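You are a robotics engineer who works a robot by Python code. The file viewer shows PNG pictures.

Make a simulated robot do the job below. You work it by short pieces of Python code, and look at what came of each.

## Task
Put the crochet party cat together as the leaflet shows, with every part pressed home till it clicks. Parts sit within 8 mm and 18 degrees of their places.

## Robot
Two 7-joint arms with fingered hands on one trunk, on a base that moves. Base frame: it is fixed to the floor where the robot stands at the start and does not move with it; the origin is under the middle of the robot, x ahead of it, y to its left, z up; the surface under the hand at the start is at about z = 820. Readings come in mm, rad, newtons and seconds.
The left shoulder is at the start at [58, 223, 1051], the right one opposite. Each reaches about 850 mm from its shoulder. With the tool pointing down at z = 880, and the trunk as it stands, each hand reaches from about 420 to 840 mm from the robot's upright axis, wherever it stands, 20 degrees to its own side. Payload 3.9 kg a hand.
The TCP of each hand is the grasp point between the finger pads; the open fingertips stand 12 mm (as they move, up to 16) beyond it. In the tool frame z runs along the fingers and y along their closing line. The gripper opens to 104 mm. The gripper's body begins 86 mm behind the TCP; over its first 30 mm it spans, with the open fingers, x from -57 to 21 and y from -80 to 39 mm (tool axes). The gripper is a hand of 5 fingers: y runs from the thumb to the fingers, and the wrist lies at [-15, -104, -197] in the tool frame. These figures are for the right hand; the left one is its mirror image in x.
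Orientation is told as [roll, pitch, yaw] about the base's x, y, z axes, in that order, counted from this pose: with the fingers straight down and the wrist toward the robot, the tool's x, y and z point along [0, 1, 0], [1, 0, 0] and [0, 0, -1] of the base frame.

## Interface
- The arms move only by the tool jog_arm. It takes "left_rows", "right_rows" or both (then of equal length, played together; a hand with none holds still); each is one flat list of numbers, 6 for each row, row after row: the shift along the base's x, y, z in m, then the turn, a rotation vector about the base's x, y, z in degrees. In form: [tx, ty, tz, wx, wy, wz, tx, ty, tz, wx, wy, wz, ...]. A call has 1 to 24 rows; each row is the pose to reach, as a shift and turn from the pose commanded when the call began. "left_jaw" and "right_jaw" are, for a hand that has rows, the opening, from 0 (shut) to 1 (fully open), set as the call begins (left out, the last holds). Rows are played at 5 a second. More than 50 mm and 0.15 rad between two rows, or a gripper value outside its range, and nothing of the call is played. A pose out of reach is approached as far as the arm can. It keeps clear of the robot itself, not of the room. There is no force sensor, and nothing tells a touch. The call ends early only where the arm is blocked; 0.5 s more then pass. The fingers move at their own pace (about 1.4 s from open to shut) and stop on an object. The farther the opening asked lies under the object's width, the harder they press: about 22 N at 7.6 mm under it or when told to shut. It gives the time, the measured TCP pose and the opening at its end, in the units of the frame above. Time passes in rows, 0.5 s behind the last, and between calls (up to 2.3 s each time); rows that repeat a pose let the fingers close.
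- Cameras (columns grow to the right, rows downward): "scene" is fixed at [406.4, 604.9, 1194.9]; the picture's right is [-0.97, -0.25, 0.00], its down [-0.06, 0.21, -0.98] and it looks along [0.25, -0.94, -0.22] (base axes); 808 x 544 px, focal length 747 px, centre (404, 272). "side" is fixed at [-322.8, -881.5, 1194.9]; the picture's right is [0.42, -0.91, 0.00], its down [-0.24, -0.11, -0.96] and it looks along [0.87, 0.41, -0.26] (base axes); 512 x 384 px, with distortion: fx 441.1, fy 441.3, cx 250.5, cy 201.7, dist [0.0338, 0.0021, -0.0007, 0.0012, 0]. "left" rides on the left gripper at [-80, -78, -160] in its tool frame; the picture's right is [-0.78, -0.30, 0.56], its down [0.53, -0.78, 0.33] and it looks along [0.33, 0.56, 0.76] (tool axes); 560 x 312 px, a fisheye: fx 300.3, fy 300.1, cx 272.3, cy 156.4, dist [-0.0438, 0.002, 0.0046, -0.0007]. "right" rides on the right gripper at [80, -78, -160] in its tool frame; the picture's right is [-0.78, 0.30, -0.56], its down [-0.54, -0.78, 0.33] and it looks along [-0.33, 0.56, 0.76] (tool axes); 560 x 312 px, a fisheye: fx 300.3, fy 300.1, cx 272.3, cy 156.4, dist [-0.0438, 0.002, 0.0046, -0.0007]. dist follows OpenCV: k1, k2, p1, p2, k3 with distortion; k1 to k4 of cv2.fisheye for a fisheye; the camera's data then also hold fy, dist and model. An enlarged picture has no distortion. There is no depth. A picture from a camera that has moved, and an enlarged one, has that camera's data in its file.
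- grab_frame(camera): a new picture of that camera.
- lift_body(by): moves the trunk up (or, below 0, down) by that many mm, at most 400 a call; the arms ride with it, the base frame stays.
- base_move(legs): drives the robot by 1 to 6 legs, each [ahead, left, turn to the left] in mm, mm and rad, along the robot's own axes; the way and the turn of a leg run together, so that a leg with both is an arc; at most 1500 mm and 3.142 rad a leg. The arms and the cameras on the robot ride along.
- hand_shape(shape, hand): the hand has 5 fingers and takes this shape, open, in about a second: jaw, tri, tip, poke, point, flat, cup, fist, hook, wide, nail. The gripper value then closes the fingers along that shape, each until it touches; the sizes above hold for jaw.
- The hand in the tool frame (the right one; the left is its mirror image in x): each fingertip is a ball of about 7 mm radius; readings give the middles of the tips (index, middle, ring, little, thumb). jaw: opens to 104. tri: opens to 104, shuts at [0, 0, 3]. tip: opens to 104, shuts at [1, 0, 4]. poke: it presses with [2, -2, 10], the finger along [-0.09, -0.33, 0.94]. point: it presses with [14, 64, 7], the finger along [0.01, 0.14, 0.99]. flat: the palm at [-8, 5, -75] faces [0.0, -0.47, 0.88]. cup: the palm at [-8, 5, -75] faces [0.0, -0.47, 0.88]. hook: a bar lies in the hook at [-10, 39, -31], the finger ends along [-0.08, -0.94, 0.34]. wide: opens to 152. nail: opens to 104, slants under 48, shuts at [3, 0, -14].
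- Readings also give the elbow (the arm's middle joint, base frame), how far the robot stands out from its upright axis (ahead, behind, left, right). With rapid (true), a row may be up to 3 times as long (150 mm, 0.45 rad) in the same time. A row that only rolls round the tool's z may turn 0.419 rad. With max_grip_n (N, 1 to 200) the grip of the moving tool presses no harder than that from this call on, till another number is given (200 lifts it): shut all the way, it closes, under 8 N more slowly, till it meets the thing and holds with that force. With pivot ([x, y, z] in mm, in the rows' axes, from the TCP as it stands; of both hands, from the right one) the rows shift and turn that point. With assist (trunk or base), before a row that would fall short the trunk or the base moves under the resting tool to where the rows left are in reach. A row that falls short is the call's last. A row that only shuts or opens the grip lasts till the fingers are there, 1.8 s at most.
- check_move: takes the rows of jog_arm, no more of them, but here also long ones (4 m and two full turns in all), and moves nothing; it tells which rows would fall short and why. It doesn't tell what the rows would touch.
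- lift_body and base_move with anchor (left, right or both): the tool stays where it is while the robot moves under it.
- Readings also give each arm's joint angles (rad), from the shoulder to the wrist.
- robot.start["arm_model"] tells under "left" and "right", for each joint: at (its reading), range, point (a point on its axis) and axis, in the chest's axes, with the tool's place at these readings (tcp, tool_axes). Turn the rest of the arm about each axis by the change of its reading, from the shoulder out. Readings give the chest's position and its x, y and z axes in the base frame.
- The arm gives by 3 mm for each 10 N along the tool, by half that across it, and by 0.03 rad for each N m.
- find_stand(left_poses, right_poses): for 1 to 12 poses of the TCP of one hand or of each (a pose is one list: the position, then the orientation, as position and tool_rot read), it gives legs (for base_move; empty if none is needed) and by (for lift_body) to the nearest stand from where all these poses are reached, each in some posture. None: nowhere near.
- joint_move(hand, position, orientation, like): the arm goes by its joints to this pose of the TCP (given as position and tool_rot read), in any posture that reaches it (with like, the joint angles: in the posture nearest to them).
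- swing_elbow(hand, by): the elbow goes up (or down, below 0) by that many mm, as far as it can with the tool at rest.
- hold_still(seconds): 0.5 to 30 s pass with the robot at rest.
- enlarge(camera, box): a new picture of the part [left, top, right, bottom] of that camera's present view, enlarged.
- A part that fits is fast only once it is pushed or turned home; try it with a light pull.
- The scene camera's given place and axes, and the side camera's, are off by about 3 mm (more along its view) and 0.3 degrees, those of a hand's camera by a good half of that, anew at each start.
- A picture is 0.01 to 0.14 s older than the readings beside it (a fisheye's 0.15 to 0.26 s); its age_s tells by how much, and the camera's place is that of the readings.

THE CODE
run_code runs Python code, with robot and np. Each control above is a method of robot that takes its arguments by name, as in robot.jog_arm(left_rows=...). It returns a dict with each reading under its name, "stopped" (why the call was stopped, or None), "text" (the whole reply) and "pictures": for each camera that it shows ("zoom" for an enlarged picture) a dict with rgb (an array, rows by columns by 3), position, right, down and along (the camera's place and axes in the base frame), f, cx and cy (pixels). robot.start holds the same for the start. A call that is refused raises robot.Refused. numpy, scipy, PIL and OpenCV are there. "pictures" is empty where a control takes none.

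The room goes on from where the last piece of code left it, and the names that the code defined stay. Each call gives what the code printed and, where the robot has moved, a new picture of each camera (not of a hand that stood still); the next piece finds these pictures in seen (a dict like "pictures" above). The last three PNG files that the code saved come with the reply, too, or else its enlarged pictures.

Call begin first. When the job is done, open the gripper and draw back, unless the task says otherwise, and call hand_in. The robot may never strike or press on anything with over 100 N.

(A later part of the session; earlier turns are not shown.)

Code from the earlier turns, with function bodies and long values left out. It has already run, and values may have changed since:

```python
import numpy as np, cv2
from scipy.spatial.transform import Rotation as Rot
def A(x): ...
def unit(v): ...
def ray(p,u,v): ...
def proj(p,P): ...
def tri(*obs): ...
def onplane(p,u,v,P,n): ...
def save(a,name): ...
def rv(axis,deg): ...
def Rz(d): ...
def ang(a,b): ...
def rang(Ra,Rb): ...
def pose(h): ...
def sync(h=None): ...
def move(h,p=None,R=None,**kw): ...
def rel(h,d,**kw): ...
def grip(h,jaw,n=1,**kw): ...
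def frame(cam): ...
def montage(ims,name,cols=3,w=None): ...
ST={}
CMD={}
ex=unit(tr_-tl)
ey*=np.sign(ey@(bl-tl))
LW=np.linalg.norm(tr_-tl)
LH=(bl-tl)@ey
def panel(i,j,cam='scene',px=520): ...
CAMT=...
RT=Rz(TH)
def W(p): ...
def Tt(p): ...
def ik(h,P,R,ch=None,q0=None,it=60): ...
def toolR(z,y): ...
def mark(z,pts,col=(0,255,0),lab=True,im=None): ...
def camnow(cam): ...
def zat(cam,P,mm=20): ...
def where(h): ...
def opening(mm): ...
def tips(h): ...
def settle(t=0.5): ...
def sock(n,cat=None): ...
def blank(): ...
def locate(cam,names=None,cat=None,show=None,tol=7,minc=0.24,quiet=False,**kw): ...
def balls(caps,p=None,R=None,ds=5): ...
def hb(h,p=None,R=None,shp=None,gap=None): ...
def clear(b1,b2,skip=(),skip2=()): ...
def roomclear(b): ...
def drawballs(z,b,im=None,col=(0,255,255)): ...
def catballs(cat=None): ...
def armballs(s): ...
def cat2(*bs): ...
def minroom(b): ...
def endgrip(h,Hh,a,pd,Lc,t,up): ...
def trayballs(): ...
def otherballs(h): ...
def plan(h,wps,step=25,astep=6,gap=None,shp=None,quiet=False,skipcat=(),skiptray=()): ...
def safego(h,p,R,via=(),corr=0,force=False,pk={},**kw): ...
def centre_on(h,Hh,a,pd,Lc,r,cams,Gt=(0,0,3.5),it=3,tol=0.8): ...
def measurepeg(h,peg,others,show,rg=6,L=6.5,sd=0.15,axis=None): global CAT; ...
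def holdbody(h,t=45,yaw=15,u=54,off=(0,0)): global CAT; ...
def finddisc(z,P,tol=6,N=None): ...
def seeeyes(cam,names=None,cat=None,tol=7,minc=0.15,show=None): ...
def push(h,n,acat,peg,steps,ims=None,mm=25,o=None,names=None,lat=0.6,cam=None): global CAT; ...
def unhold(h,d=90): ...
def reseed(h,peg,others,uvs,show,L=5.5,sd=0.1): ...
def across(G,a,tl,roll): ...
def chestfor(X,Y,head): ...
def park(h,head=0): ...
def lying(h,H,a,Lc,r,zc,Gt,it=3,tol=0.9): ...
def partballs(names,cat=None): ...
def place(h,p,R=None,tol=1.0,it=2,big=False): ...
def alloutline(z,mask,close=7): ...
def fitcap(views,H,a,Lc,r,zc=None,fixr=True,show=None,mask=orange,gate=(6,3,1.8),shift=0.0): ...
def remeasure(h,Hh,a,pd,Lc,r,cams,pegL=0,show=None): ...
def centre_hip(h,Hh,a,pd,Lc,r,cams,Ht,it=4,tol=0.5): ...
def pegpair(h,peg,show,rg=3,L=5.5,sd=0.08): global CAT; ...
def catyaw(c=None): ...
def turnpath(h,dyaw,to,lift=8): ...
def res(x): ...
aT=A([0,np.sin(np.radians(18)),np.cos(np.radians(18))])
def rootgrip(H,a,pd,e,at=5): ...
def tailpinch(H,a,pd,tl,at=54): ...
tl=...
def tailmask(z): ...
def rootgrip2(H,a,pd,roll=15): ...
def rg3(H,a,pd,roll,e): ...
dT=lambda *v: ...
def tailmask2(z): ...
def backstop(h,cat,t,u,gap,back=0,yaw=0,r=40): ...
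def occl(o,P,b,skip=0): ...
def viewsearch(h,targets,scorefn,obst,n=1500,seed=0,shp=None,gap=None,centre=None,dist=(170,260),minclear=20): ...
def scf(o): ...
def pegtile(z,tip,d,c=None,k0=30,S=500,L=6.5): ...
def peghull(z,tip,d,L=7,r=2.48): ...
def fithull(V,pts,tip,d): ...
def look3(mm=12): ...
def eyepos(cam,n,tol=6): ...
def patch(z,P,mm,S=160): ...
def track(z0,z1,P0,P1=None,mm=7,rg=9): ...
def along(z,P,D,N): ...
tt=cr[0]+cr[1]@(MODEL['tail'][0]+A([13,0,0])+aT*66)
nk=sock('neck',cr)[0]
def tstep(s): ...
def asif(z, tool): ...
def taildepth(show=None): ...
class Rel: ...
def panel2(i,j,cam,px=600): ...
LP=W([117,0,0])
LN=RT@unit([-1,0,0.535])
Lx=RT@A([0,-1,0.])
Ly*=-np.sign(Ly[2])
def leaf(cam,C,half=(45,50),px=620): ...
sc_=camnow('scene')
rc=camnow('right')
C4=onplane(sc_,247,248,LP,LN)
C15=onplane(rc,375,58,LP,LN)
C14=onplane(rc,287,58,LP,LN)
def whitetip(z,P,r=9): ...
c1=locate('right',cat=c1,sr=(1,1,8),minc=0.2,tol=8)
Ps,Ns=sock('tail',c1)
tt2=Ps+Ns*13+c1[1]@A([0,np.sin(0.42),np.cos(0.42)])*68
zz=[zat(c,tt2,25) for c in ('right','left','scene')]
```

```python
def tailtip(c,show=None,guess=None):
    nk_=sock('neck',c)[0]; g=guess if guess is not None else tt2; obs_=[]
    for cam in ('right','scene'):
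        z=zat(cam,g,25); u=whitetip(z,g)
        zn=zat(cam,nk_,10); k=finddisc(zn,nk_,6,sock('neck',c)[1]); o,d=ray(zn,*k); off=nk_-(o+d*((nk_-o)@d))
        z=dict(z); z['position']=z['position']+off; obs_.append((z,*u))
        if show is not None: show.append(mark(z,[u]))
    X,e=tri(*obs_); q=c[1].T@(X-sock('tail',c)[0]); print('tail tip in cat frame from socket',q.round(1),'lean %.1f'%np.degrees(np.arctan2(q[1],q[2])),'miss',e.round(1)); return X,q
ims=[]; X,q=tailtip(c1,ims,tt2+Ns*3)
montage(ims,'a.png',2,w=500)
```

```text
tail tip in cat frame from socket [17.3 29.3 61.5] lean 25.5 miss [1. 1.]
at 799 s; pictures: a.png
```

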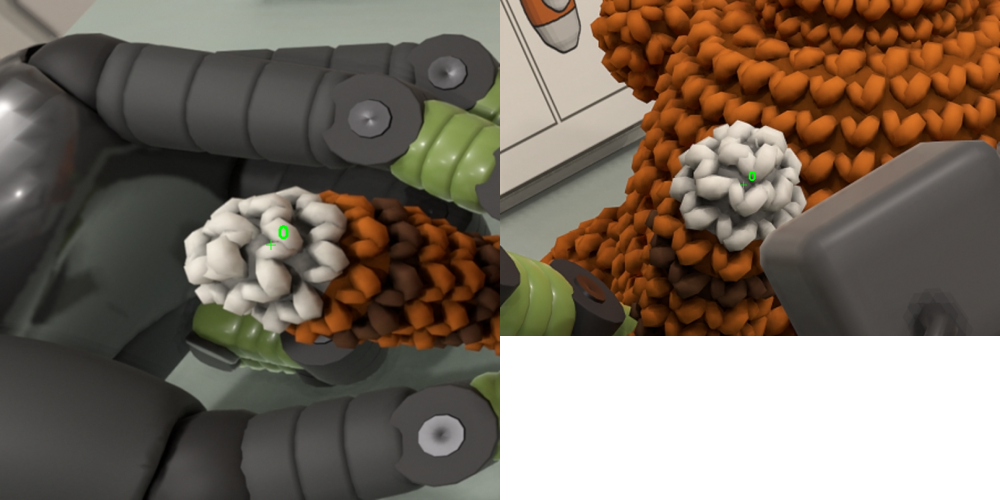

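```python
def turnabout(h,P,Q,d=(0,0,0),**kw):
    p,R=CMD[h]; q,_=pose(h); Pc=P+(p-q); return move(h,Pc+Q@(p-Pc)+A(d),Q@R,**kw)
acur=unit(A([5,29.3,61.5])); aw=c1[1]@acur; an=c1[1]@unit(A([-0.01,np.sin(np.radians(18.5)),np.cos(np.radians(18.5))]))
Q=rv(np.cross(aw,an),ang(aw,an)); print(ang(aw,an))
p,R=pose('left'); plan('left',[(Ps+Q@(p-Ps),Q@R)],skipcat=('f0t','f1t','tht'))
turnabout('left',Ps,Q,step=3,astep=2); settle()
def chk():
    global c1,X
    c1=locate('right',cat=c1,sr=(2,2,8),minc=0.2,tol=8,quiet=True) or c1
    print('lag',(c1[1].T@(pose('left')[0]-CMD['left'][0])).round(1),'right',(c1[1].T@(pose('right')[0]-CMD['right'][0])).round(1),'cat',Tt(c1[0]).round(1),Rot.from_matrix(RT.T@c1[1]).as_euler('xyz',degrees=True).round(1))
    X,q=tailtip(c1,None,X); return q
X=Ps+Q@(X-Ps); chk(); sync('left'); sync('right')
for s in (2,2,2,2):
    Ps,Ns=sock('tail',c1); rel('left',-Ns*s,step=3); settle(); chk()
montage([zat('right',(tt+nk)/2,50)['rgb'],zat('left',Ps+[0,0,10],35)['rgb']],'a.png',2)
```

```text
8.445256897554959
left plan: err 0.0 margin 0.83 q6 0.05 {'table': (16.0, 'f3'), 'cat': (2.8, 'f0', 'tail')} elbow [-361.  432.  163.]
lag [0.8 2.  2.1] right [-3.4  3.9 -0.1] cat [-13.4   2.    0.3] [-1.  -1.6 82.5]
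Traceback (most recent call last):
  File "code150", line 12, in <module>
    X=Ps+Q@(X-Ps); chk(); sync('left'); sync('right')
                   ~~~^^
  File "code150", line 11, in chk
    X,q=tailtip(c1,None,X); return q
        ~~~~~~~^^^^^^^^^^^
  File "code149", line 5, in tailtip
    zn=zat(cam,nk_,10); k=finddisc(zn,nk_,6,sock('neck',c)[1]); o,d=ray(zn,*k); off=nk_-(o+d*((nk_-o)@d))
                                                                    ~~~^^^^^^^
TypeError: Value after * must be an iterable, not NoneType
at 802 s; pictures: scene, left, side, 2017_zoom.png, 2018_zoom.png, 2019_zoom.png
```

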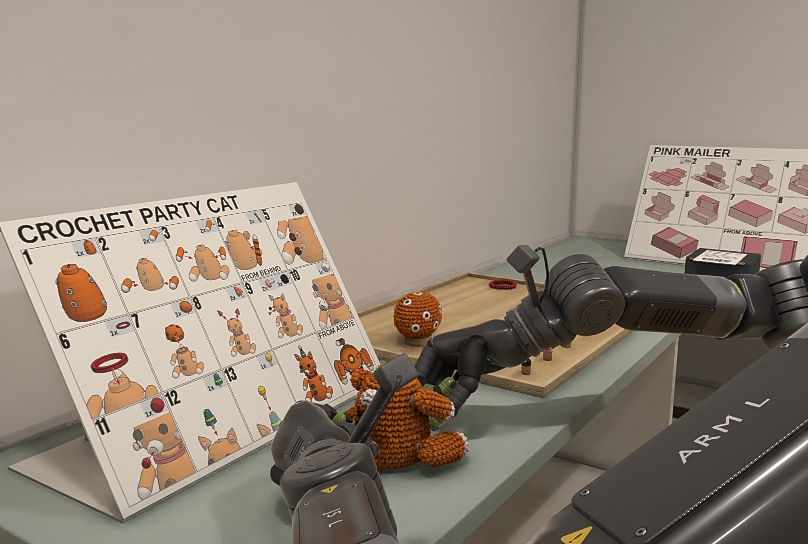

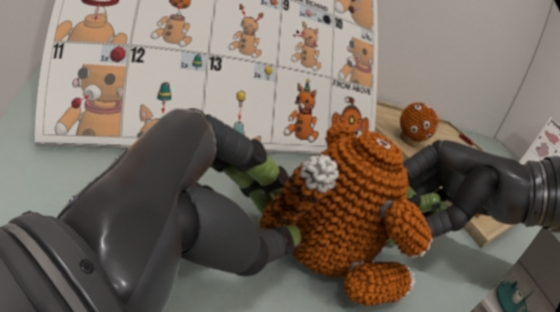

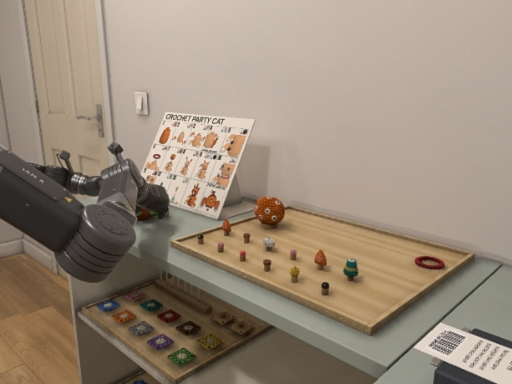

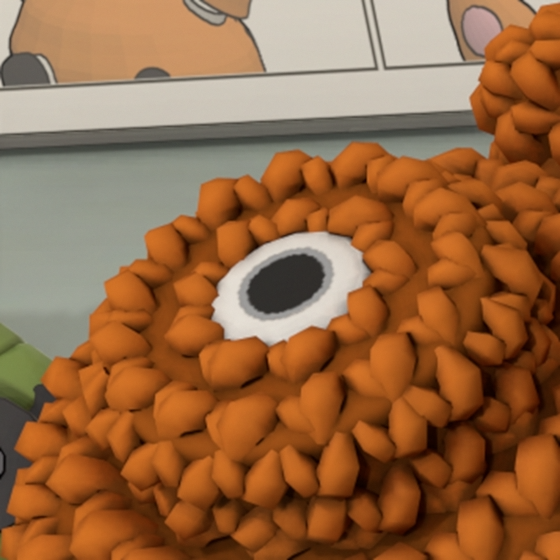

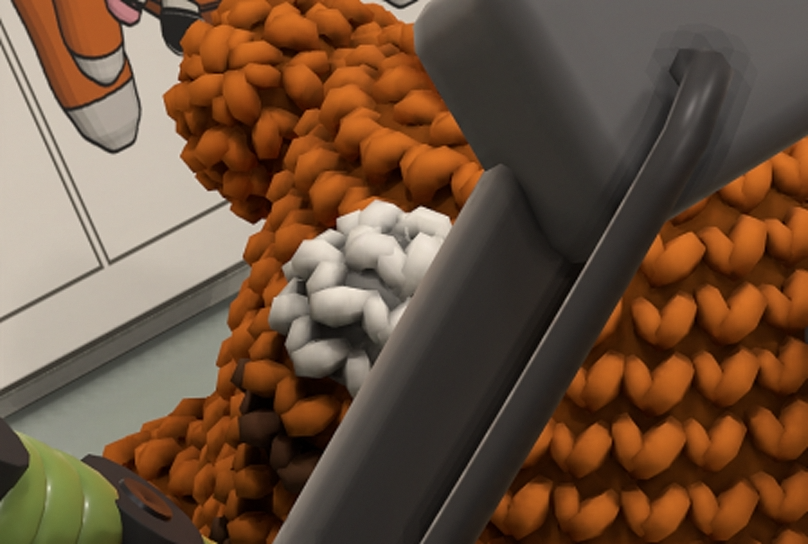

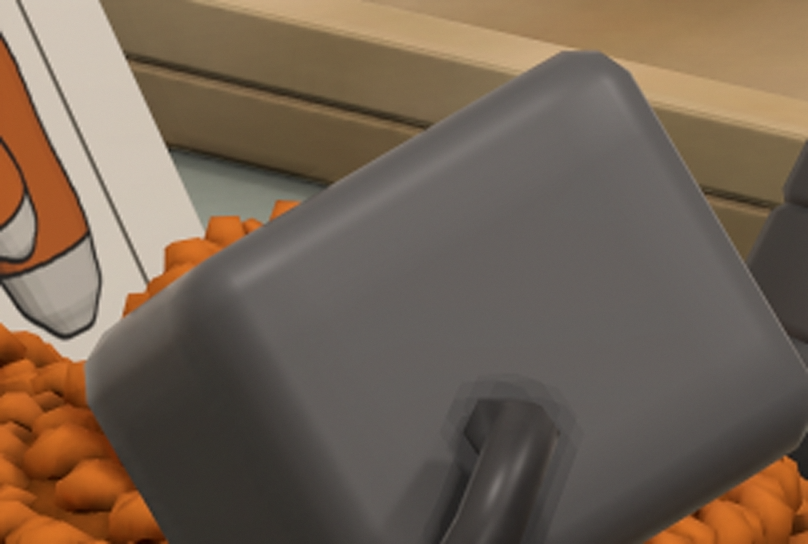

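```python
def tailtip(c,show=None,guess=None,cams=('right','left')):
    nk_=sock('neck',c)[0]; g=guess; obs_=[]
    for cam in cams:
        z=zat(cam,g,25); u=whitetip(z,g)
        zn=zat(cam,nk_,10); k=finddisc(zn,nk_,6,sock('neck',c)[1])
        if k is not None:
            o,d=ray(zn,*k); off=nk_-(o+d*((nk_-o)@d)); z=dict(z); z['position']=z['position']+off
        else: print('(no neck in %s)'%cam,end='')
        obs_.append((z,*u))
        if show is not None: show.append(mark(z,[u]))
    X,e=tri(*obs_); q=c[1].T@(X-sock('tail',c)[0]); print('   tail tip from socket',q.round(1),'lean %.1f'%np.degrees(np.arctan2(q[1],q[2])),'miss',e.round(1)); return X,q
chk(); rel('left',[0,0,-2.2]); settle(); chk(); sync('left'); sync('right')
for s in (2,2,2):
    Ps,Ns=sock('tail',c1); rel('left',-Ns*s,step=3); settle(); chk()
ims=[]; tailtip(c1,ims,X)
montage(ims+[zat('left',Ps+[0,0,10],35)['rgb']],'a.png',3)
```

```text
lag [0.8 2.  2.1] right [-3.4  3.8 -0.1] cat [-13.5   1.9   0.3] [-0.9 -1.6 82.2]
   tail tip from socket [16.3 26.9 63.5] lean 22.9 miss [0.6 0.6]
lag [1.  1.6 1.3] right [-3.3  4.  -0.1] cat [-14.3   1.7   0.5] [-1.  -1.  82.7]
   tail tip from socket [17.4 26.7 64.5] lean 22.5 miss [0.2 0.2]
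lag [ 0.8 -0.7  0.5] right [ 1.   0.3 -0.9] cat [-14.7   3.1   0.2] [-1.1 -1.7 83.4]
   tail tip from socket [17.1 26.3 64.2] lean 22.3 miss [0. 0.]
lag [ 0.5 -1.5  0.4] right [ 0.1 -1.3 -0.6] cat [-13.3   1.6   0.3] [-1.1 -1.5 83.9]
   tail tip from socket [17.  26.6 64.6] lean 22.4 miss [0.1 0.1]
lag [ 2.4 -0.9 -0.6] right [-0.3 -1.4 -0.1] cat [-13.4   0.8  -0.4] [-0.4 -0.6 83.4]
   tail tip from socket [17.6 27.4 65.5] lean 22.7 miss [0.1 0.1]
   tail tip from socket [17.9 27.2 65.5] lean 22.6 miss [0.3 0.3]
at 806 s; pictures: scene, side, a.png
```

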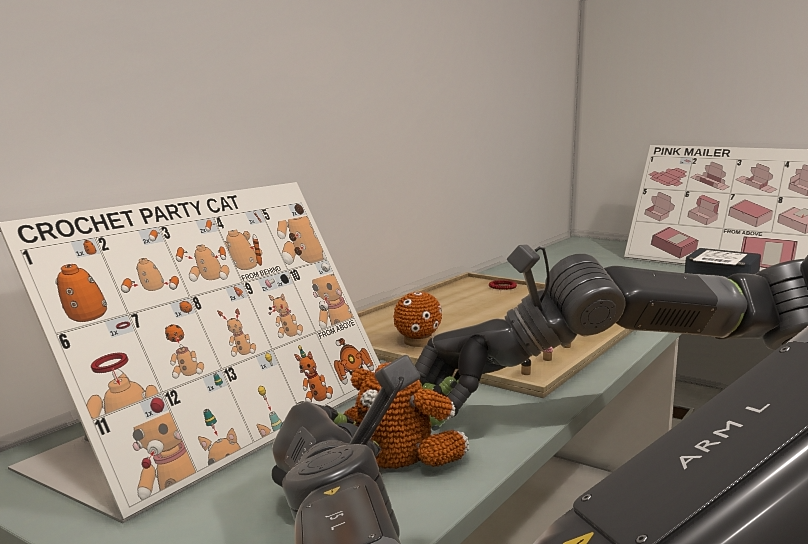

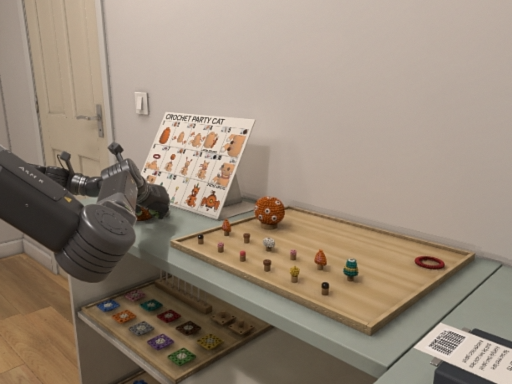

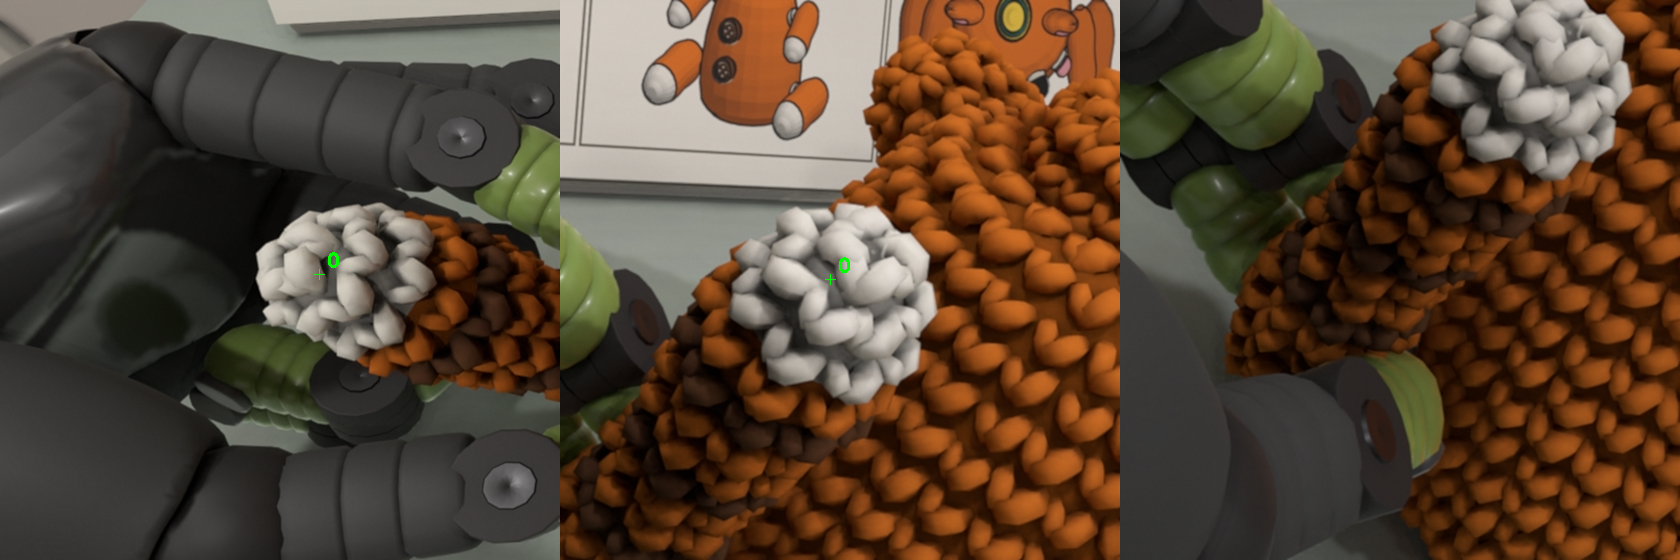

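```python
Ps,Ns=sock('tail',c1); lc=camnow('left')['position']
body=[c1[0]+c1[1]@[r*np.cos(np.radians(az)),r*np.sin(np.radians(az)),u] for az,u,r in ((32,27,40),(40,38,39),(34,17,39.5))]
T=Ps+Ns*12+c1[1]@aT*14; T=T+unit(lc-T)*9
rl=Rel('left',body,[T],Ns,mm=35); i0=mark(rl.z,proj(rl.z,body+[T]))
def st():
    global c1
    c1=locate('right',cat=c1,sr=(2,2,8),minc=0.2,tol=8,quiet=True) or c1
    print('lag',(c1[1].T@(pose('left')[0]-CMD['left'][0])).round(1),'right',(c1[1].T@(pose('right')[0]-CMD['right'][0])).round(1),'cat',Tt(c1[0]).round(1),Rot.from_matrix(RT.T@c1[1]).as_euler('xyz',degrees=True).round(1)); return rl()
rel('left',-Ns*4,step=2); settle(); st()
pB,RB=CMD['left']; Pc=Ps-Ns*3; Yc=c1[1][:,1]
def rock(pitch,yaw,adv=0):
    Q=Rz(yaw)@rv(Yc,pitch); return (Pc+Q@(pB-Pc)-Ns*adv,Q@RB)
print(Tt(Pc+rv(Yc,6)@A([0,0,60.]))-Tt(Pc))
print(plan('left',[rock(6,0),rock(6,5),rock(6,-5)],skipcat=('f0t','f1t','tht','f0')))
ims=[i0]
for pt,yw,ad in ((3,0,0.5),(6,0,1),(5,4,1),(5,-4,1),(3,0,1)):
    move('left',*rock(pt,yw,ad),step=2,astep=1.5); settle(); print(pt,yw,end=' '); st(); ims.append(rl.im)
montage(ims,'a.png',3)
```

```text
lag [ 5.2 -2.   1.4] right [-1.  -1.4  0.8] cat [-13.   -0.1   0.1] [-0.5 -0.5 83.3]
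  body came [0.1 0.2 0.2] part slipped [-0.] q 0.97 => in by 0.25
[ 0.74  6.23 59.67]
left plan: err 0.0 margin 0.83 q6 0.22 {'table': (10.4, 'f3'), 'cat': (5.9, 'th', 'tail')} elbow [-334.  428.  187.]
True
3 0 lag [ 4.5 -1.8  0.8] right [-1.2 -1.5  0.8] cat [-13.6  -0.6   0.2] [-0.6 -0.2 83.8]
  body came [1.  0.7 1.6] part slipped [-0.4] q 0.84 => in by 1.38
6 0 lag [ 4.2 -1.7  1.2] right [-1.7 -1.7 -0.3] cat [-13.8  -1.1  -0.8] [-0.6 -0.3 84.1]
  body came [1.8 1.1 2.8] part slipped [-1.2] q 0.68 => in by 3.02
5 4 lag [ 4.4 -0.5 -0. ] right [-1.5 -1.9 -0.5] cat [-12.3  -1.2  -0.6] [-1.4 -0.4 83.4]
  body came [3.  2.4 3.9] part slipped [0.2] q 0.68 => in by 2.78
5 -4 lag [ 3.8 -3.6 -0.6] right [-3.2 -1.6 -0.8] cat [-13.6  -2.   -1. ] [-1.2 -0.6 82.8]
  body came [-0.3 -1.   0.7] part slipped [-1.5] q 0.55 => in by 1.14
3 0 lag [ 4.9 -2.1 -0.6] right [-2.9 -1.1 -0.6] cat [-14.5  -2.2  -1.2] [-0.6 -0.3 83.9]
  body came [0.4 0.2 1.1] part slipped [-0.1] q 0.67 => in by 0.53
at 816 s; pictures: scene, left, side, a.png
```

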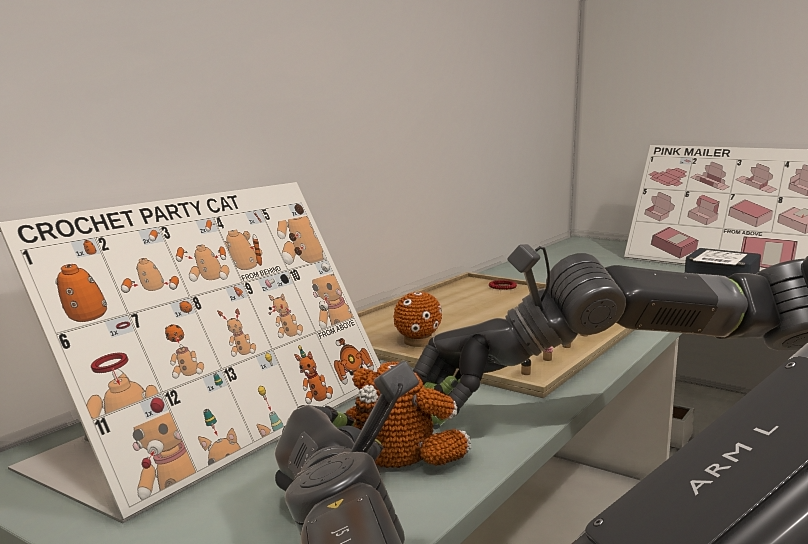

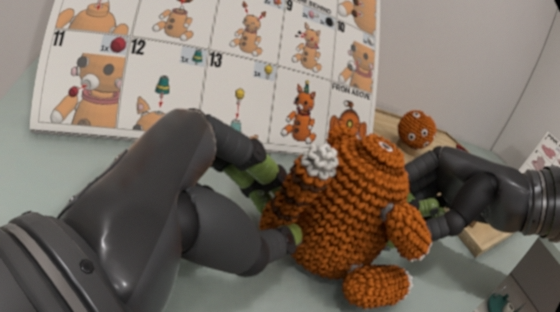

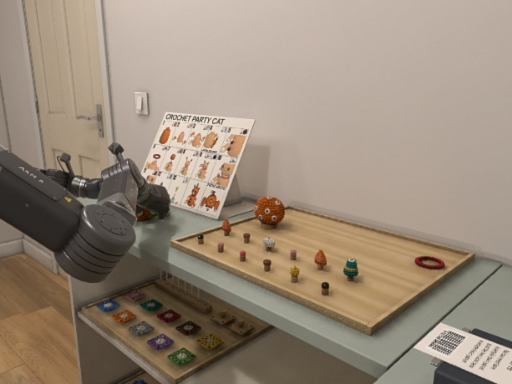

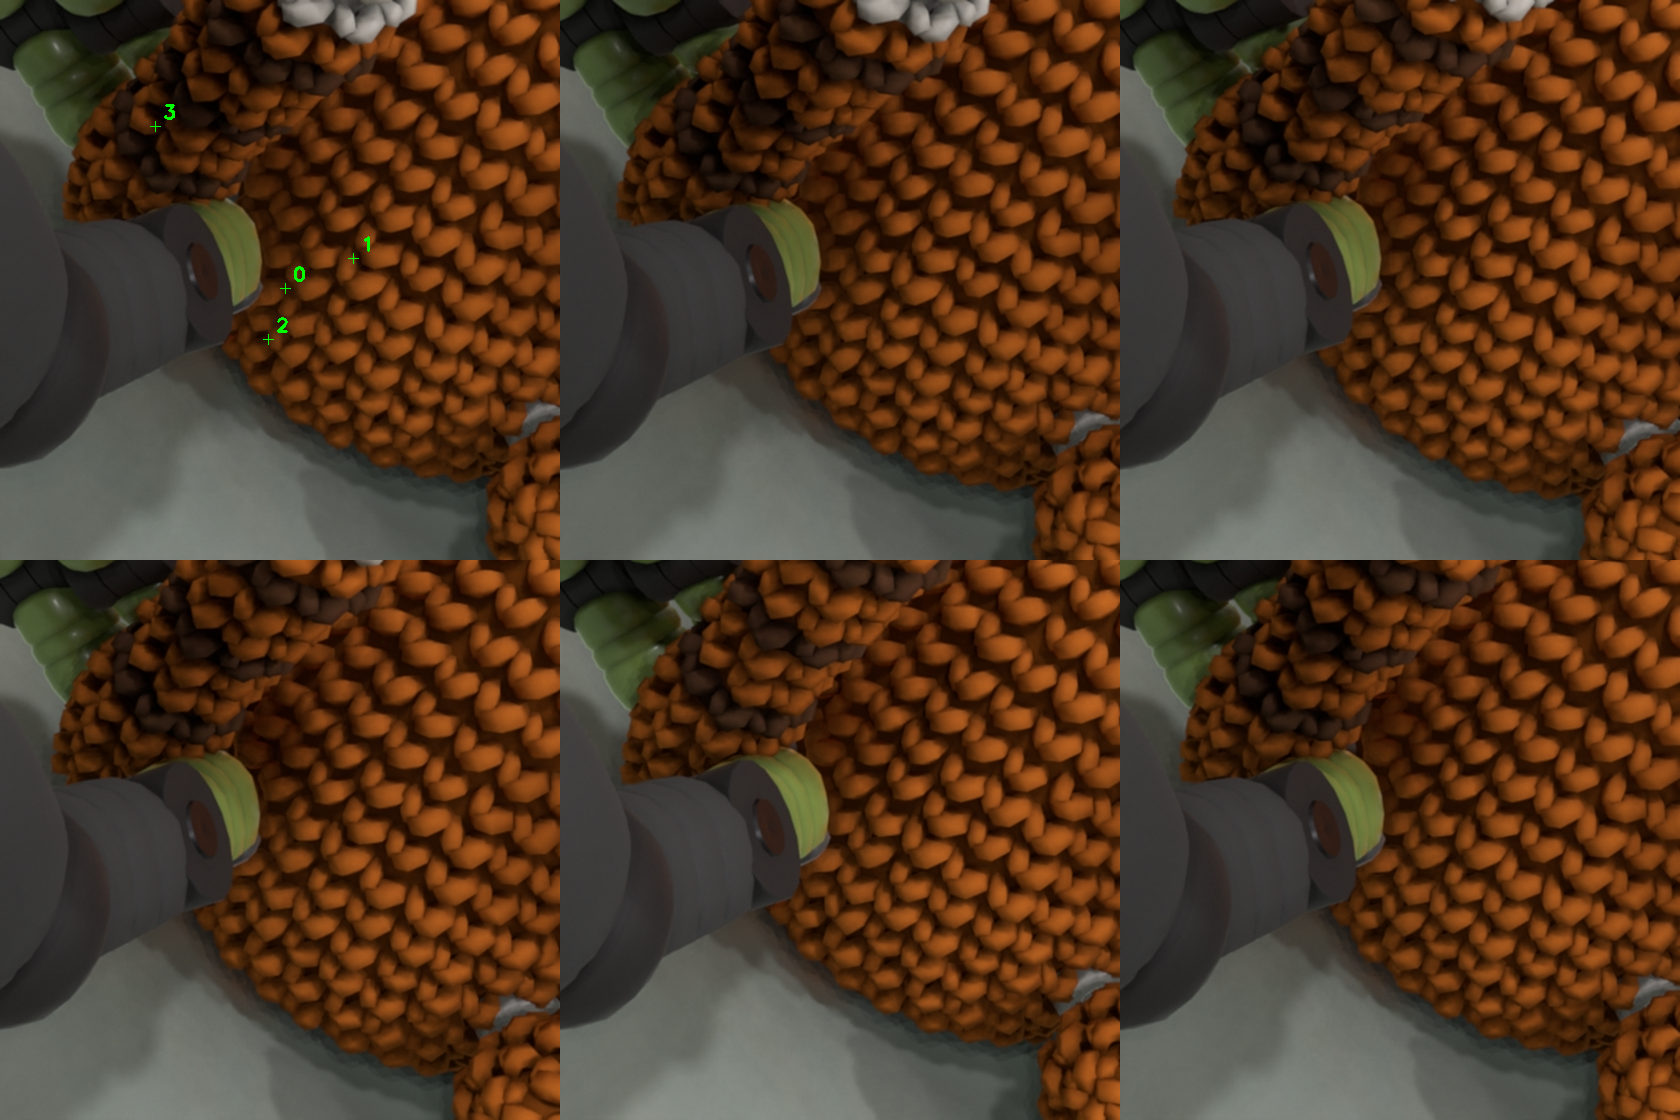

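```python
rel('left',Ns*5,step=2); settle(); st()
ims=[]; X,q=tailtip(c1,ims,X-Ns*3)
CAT=c1; Ps,Ns=sock('tail')
obst=cat2(hb('left'),partballs(['armP','legP']))
Pv=Ps+Ns*3+[0,0,22]
def scf(o):
    d=CAT[1].T@unit(o-Pv)
    if abs(d[0])>0.15 or d[2]>0.8 or d[1]<0: return None
    return -abs(d[0]-0.03)*3-d[2]*0.5-np.linalg.norm(o-Ps)/500
pv2,Rv2=viewsearch('right',[Pv,Ps+[0,0,70]],scf,obst,n=8000,dist=(220,400),minclear=20); print(CAT[1].T@unit(pv2+Rv2@CAMT['right'][0]-Ps),RT.T@Rv2)
blank()
```

```text
lag [ 0.7 -1.1 -1.3] right [-1.3 -0.4  0.3] cat [-15.2  -0.5  -0.3] [-0.5 -0.3 84.3]
  body came [ 0.3 -0.2  0.7] part slipped [-0.] q 0.71 => in by 0.30
   tail tip from socket [18.7 20.8 67.3] lean 17.2 miss [0.4 0.4]
1589 score -0.03 tcp [  9. -34. 147.] cam [-138.   61.   60.] clear 28.4 q [ 0.68  0.07 -1.11  1.63 -1.15 -1.27  0.4 ] elbow [-332. -252.   69.]
[0.05 0.97 0.25] [[ 0.27  0.57  0.78]
 [ 0.52  0.59 -0.62]
 [-0.81  0.57 -0.14]]
at 817 s; pictures: scene, side, z.png
```

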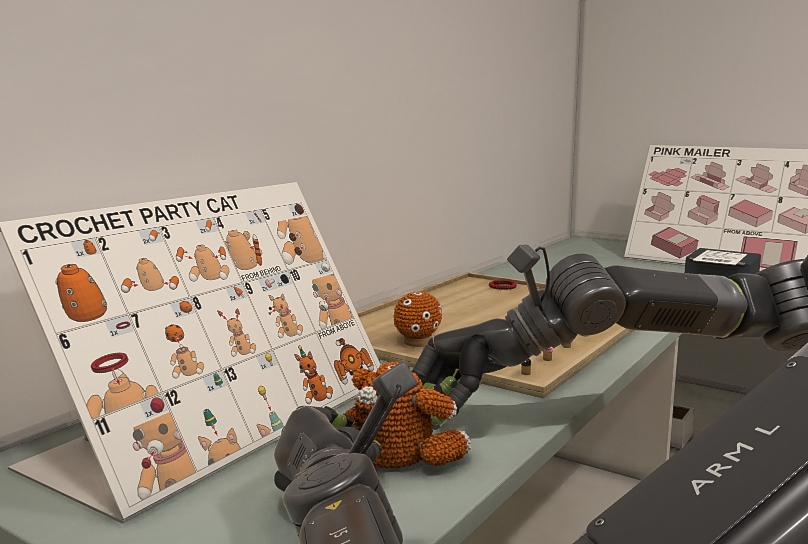

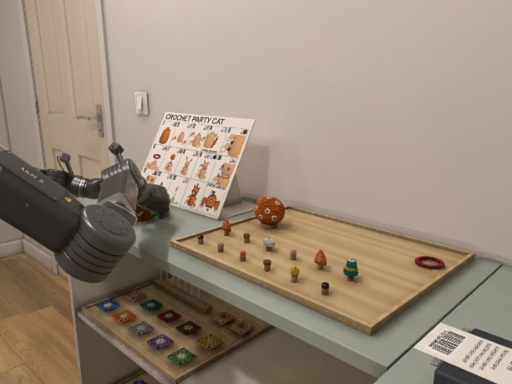

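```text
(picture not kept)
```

```python
def scf(o):
    d=CAT[1].T@unit(o-Ps)
    if abs(d[0])>0.12 or d[2]>0.8 or d[2]<0.55 or d[1]<0 or np.linalg.norm(o-Ps)<200: return None
    return -abs(d[0]-0.01)*3-d[2]*0.3-np.linalg.norm(o-Ps)/800
pv2,Rv2=viewsearch('right',[Pv,Ps+[0,0,70]],scf,obst,n=8000,dist=(220,400),minclear=25); print(CAT[1].T@unit(pv2+Rv2@CAMT['right'][0]-Ps),RT.T@Rv2)
p,R=pose('right'); sync('right')
def slerp(Ra,Rb,t): return Rot.from_rotvec(Rot.from_matrix(Rb@Ra.T).as_rotvec()*t).as_matrix()@Ra
viaV=[(p-R[:,2]*60,R),(W([-10,-90,170]),slerp(R,Rv2,0.5))]
safego('right',pv2,Rv2,via=viaV,step=25)
z=zat('right',Ps+[0,0,30],55); z2=zat('right',Ps+Ns*3,18)
montage([z['rgb'],z2['rgb']],'a.png',2,w=800)
```

```text
877 score -0.08 tcp [-20. -56. 144.] cam [-178.   58.  136.] clear 48.6 q [ 0.54  0.12 -0.96  1.9  -0.97 -1.3   0.72] elbow [-366. -267.   47.]
[0.   0.83 0.55] [[ 0.17  0.6   0.78]
 [ 0.92  0.2  -0.35]
 [-0.37  0.78 -0.52]]
right plan: err 0.0 margin 0.43 q6 -0.91 {'table': (37.8, 'f3'), 'cat': (15.0, 'f0t', 'body')} elbow [-383. -252.   37.]
at 822 s; pictures: scene, right, side, a.png
```

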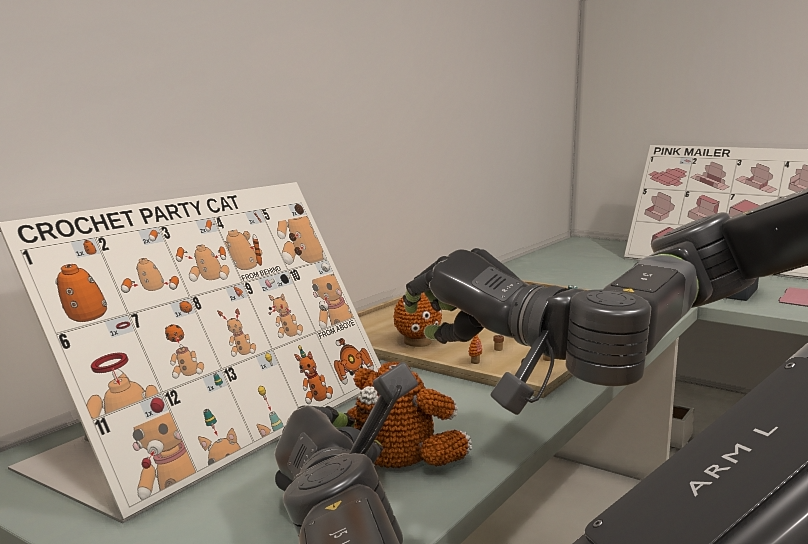

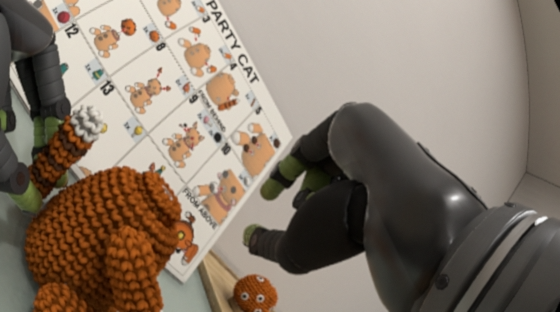

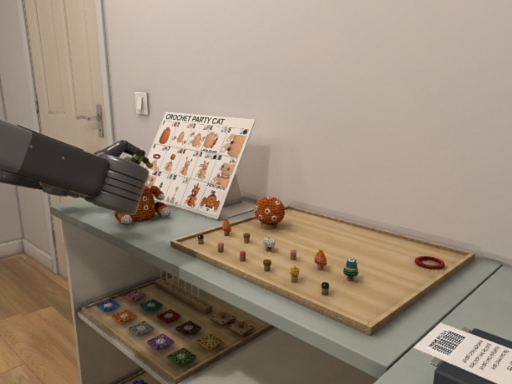

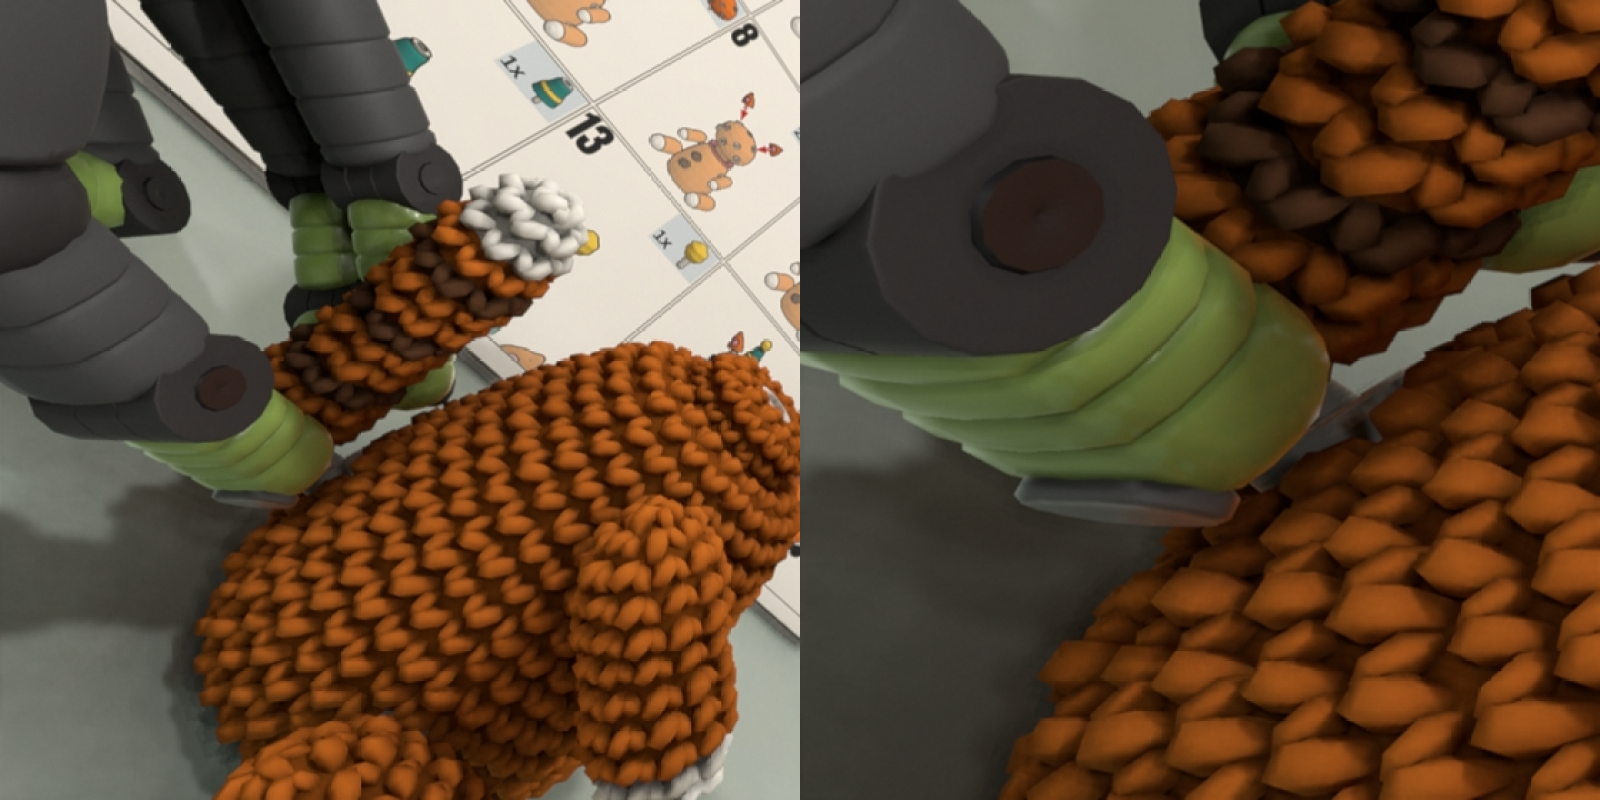

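```python
def uprt(z,C,up,mm,S=800):
    v=unit(C-z['position']); u=unit(up-v*(up@v)); r=np.cross(v,u); g=np.linspace(-mm,mm,S); Xg,Yg=np.meshgrid(g,g)
    uv=proj(z,C+Xg.reshape(-1,1)*r-Yg.reshape(-1,1)*u).astype(np.float32).reshape(S,S,2)
    im=cv2.remap(z['rgb'],uv[...,0],uv[...,1],cv2.INTER_CUBIC); D=np.linalg.norm(C-z['position'])
    return dict(rgb=im,position=z['position'],right=r,down=-u,along=v,f=D*(S-1)/(2*mm),cx=(S-1)/2,cy=(S-1)/2,cam=z.get('cam'))
zu=uprt(z,Ps+[0,0,30],A([0,0,1.]),45)
an=CAT[1]@A([0,np.sin(0.31),np.cos(0.31)]); rb=balls([(Ps+Ns*9.6,Ps+Ns*9.6+an*68,9.1,'t')],ds=2)
im=drawballs(zu,rb); im=drawballs(zu,catballs()[:3],im,(255,255,0)) if 0 else im
th=np.linspace(0,6.28,20); ring=Ps+5.5*(np.outer(np.cos(th),CAT[1][:,1])+np.outer(np.sin(th),CAT[1][:,2]))
im=mark(zu,proj(zu,ring),lab=False,im=im); im=mark(zu,proj(zu,list(tips('left')[[0,1,4]])+[sock('neck')[0]]),col=(255,0,255),im=im)
save(im,'a.png')
for nm,t in zip('imt',tips('left')[[0,1,4]]):
    q=CAT[1].T@(t-CAT[0]); print(nm,q.round(1),'r',np.hypot(*q[:2]).round(1))
```

```text
i [45.9 -5.3 46.4] r 46.2
m [ 56.7 -11.7  33.1] r 57.9
t [48.4 16.3 34.3] r 51.0
at 822 s; pictures: a.png
```

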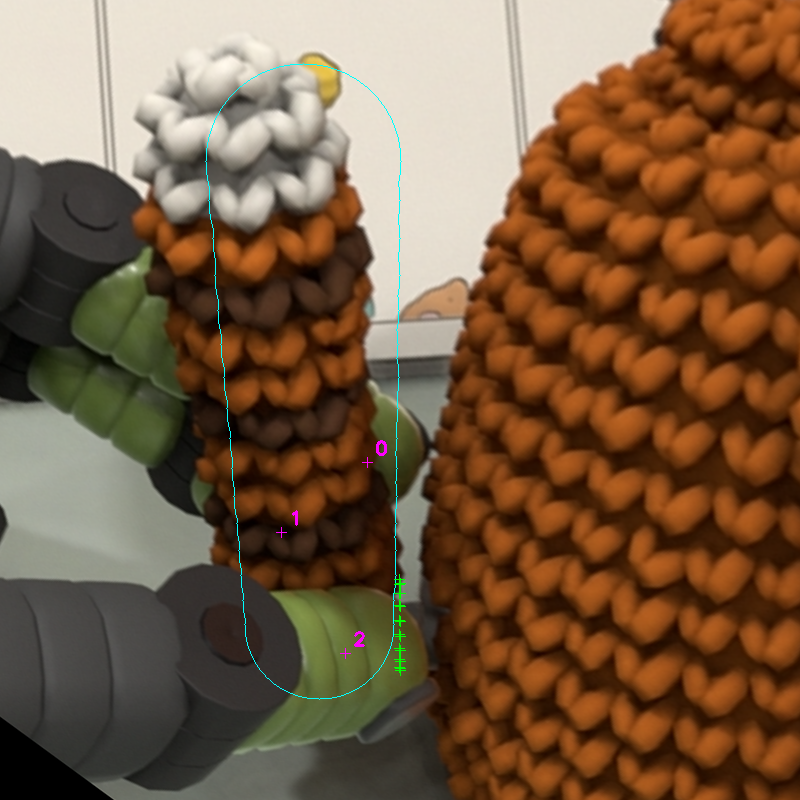

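```python
cr=(CAT[0]-Ns*2.3,CAT[1]); Ps,Ns=sock('tail',cr); CAT=cr
aN=CAT[1]@unit([0.05,np.sin(0.30),np.cos(0.30)]); H0=Ps+Ns*13.4   # rod axis at the peg
rodb=balls([(H0,H0+aN*68,9.5,'tail')])
def tipgrip(H,a,N,e,at=1.5,back=2.0,roll=0):
    a=unit(a-N*(a@N)); a=rv(N,roll)@a; p,R=rootgrip(H,a,-N,e,at); return p+N*back,R
for e in (30,38,45):
  for roll in (0,):
    pL,RL=tipgrip(H0,aN,Ns,e,roll=roll); b=hb('left',pL-Ns*4,RL,'tip',15); s=ik('left',pL,RL)
    print(e,roll,roomclear(b)['table'],roomclear(armballs(s))['table'],clear(b,catballs(),(),('tail',)),clear(b,rodb,('f0t','tht')),'rot from now %.0f'%rang(RL,pose('left')[1]),s['marg'].round(2))
pL,RL=tipgrip(H0,aN,Ns,38)
lb=cat2(otherballs('right'),hb('left',pL,RL,'tip',30),hb('left',pL+Ns*35+[0,0,8],RL,'tip',104),hb('left',pL+Ns*35+[0,0,8],RL,'tri',104))
best=[]; G=H0+aN*60; e1=unit(np.cross(aN,Ns)); e2=np.cross(aN,e1); cb=catballs()
for th in range(0,360,15):
    y=e1*np.cos(np.radians(th))+e2*np.sin(np.radians(th))
    for tl_ in (-50,-35,-20,20,35,50,65):
        R=rv(y,tl_)@toolR(-aN,y); p=G-R[:,2]*3.5; b=hb('right',p,R,'tip',36)
        c=min(clear(b,cb,(),('tail',))[0],clear(b,lb)[0],minroom(b))
        if c<8 or clear(b,rodb)[0]<5: continue
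        s=ik('right',p,R,None,[0.9,0.4,-0.9,1.7,0.5,-1.0,1.3],it=30)
        if s['err']>1 or s['marg']<0.2: continue
        ab=armballs(s); c=min(c,clear(ab,lb)[0],minroom(ab),clear(ab,cb)[0]); best.append((c,th,tl_,s['marg'],p,R,s))
best.sort(key=lambda x:-(min(x[0],25)+x[3]*20))
for b in best[:8]: print(b[:3],round(b[3],2),'z',(RT.T@b[5][:,2]).round(2),'y',(RT.T@b[5][:,1]).round(2),b[6]['q'])
```

```text
30 0 (10.9, 'f3') (33.0, 'fore') (8.0, 'f0t', 'body') (6.7, 'f0', 'tail') rot from now 9 0.97
38 0 (17.1, 'tht') (56.2, 'fore') (8.0, 'f0t', 'body') (6.2, 'f0', 'tail') rot from now 13 0.87
45 0 (17.1, 'tht') (74.8, 'fore') (8.0, 'f0t', 'body') (5.7, 'f0', 'tail') rot from now 19 0.8
(17.4, 345, -35) 0.63 z [ 0.45  0.47 -0.76] y [-0.89  0.35 -0.3 ] [ 1.6   0.23 -1.7   1.22 -0.98  1.05  0.85]
(13.3, 210, 20) 0.69 z [ 0.15  0.24 -0.96] y [0.88 0.41 0.24] [ 1.11  0.29 -1.18  1.73  0.53 -1.12  0.91]
(17.4, 345, -20) 0.45 z [ 0.4   0.25 -0.88] y [-0.89  0.35 -0.3 ] [ 1.39  0.05 -1.24  1.05  1.64 -1.51 -2.01]
(12.2, 225, 20) 0.71 z [ 0.08  0.19 -0.98] y [0.75 0.63 0.18] [ 1.18  0.31 -1.21  1.63  0.82 -1.02  0.57]
(10.6, 225, 35) 0.74 z [-0.09  0.38 -0.92] y [0.75 0.63 0.18] [ 1.12  0.34 -1.1   1.53  1.13 -0.9   0.39]
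(11.1, 330, -35) 0.68 z [ 0.57  0.4  -0.71] y [-0.76  0.58 -0.28] [ 1.23  0.28 -1.17  1.42  1.54 -1.15 -1.87]
(9.3, 345, -50) 0.74 z [ 0.46  0.67 -0.58] y [-0.89  0.35 -0.3 ] [ 1.45  0.34 -1.57  1.3  -0.95  0.96  0.59]
(12.7, 330, -20) 0.55 z [ 0.48  0.21 -0.86] y [-0.76  0.58 -0.28] [ 1.34  0.15 -1.23  1.24  1.56 -1.33 -1.72]
at 822 s; pictures: none, as the robot has not moved
```

```python
b=[x for x in best if x[1]==210 and x[2]==20][0]; pR,RR=b[4],b[5]
p,R=pose('right'); grip('right',opening(38))
safego('right',pR-RR[:,2]*45,RR,via=[(p+dT(0,-15,40),R),(W([-20,-20,185]),slerp(R,RR,0.7))],step=25)
cr=locate('right',minc=0.2,tol=8)
z=zat('right',G,45); z2=zat('scene',G,45)
montage([drawballs(z,rodb),drawballs(z2,rodb)],'a.png',2)
```

```text
right plan: err 0.0 margin 0.44 q6 -1.20 {'cat': (23.2, 'tht', 'tail')} elbow [-240. -334.  204.]
right sees only []
at 831 s; pictures: scene, right, side, a.png
```

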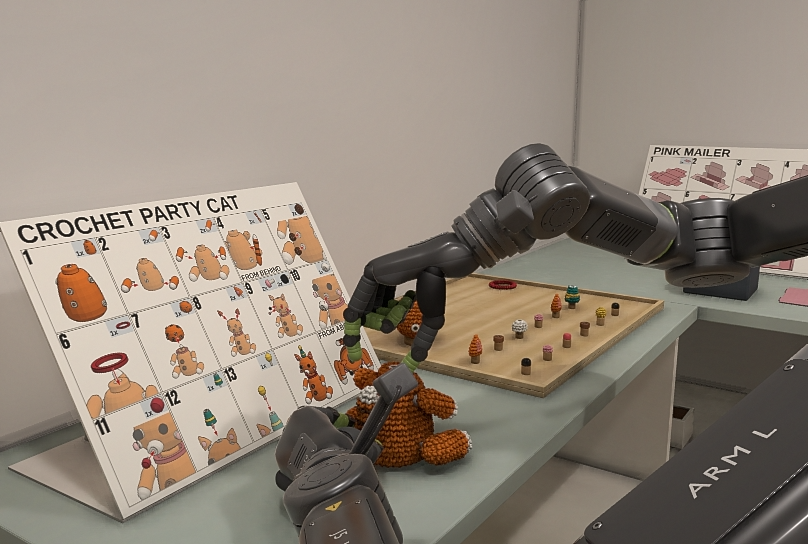

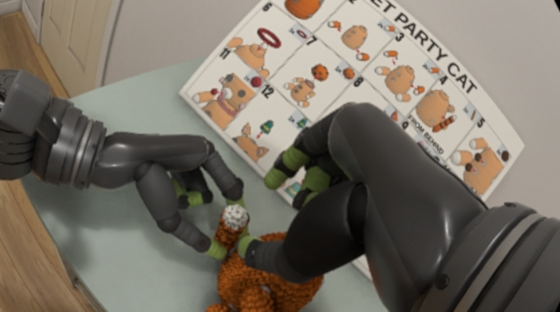

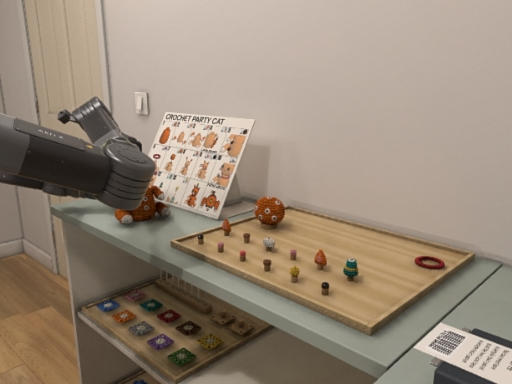

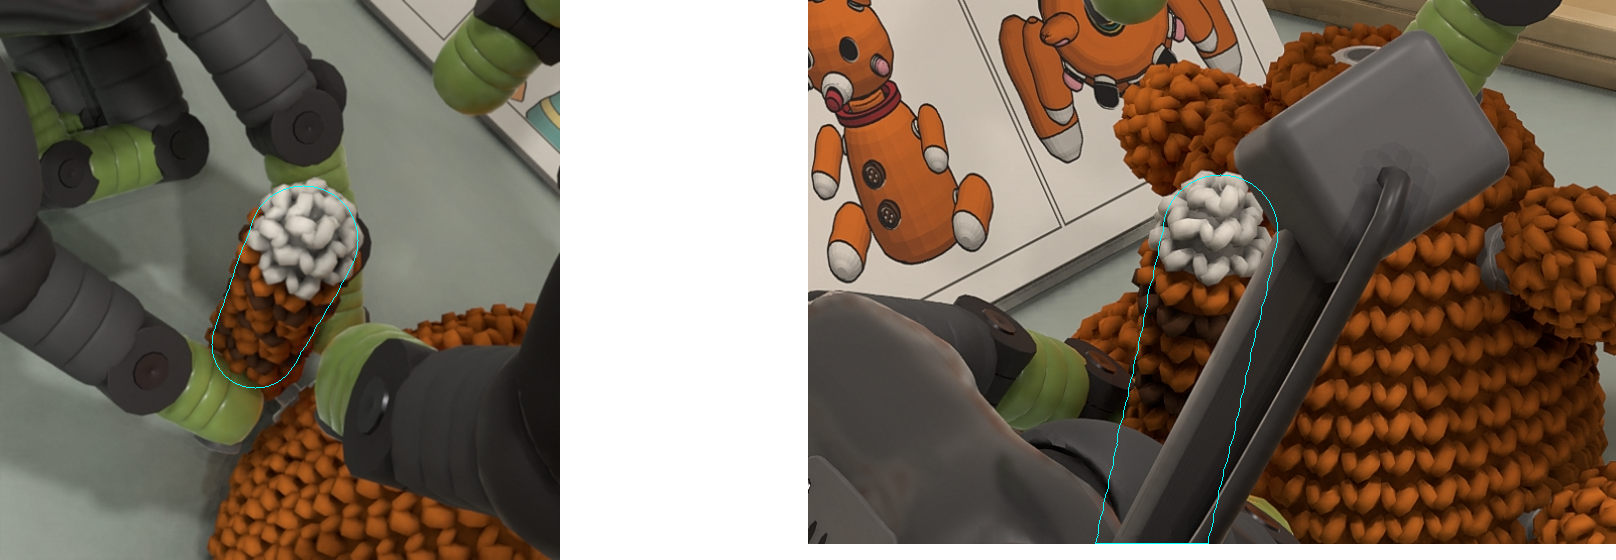

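```python
place('right',pR-RR[:,2]*15,RR); place('right',pR,RR)
z=zat('right',G,35); z2=zat('left',G,35)
montage([drawballs(z,rodb),drawballs(z2,cat2(rodb,hb('right')))],'a.png',2); where('right')
```

```text
right T [-28.2  55.5  88.4] gap 33.2 cmd err [ 0.3 -0.5 -0.7] 0.2 elbow [-245. -328.  190.] q [1.148, 0.302, -1.236, 1.728, 0.538, -1.11, 0.955]
at 839 s; pictures: scene, right, side, a.png
```

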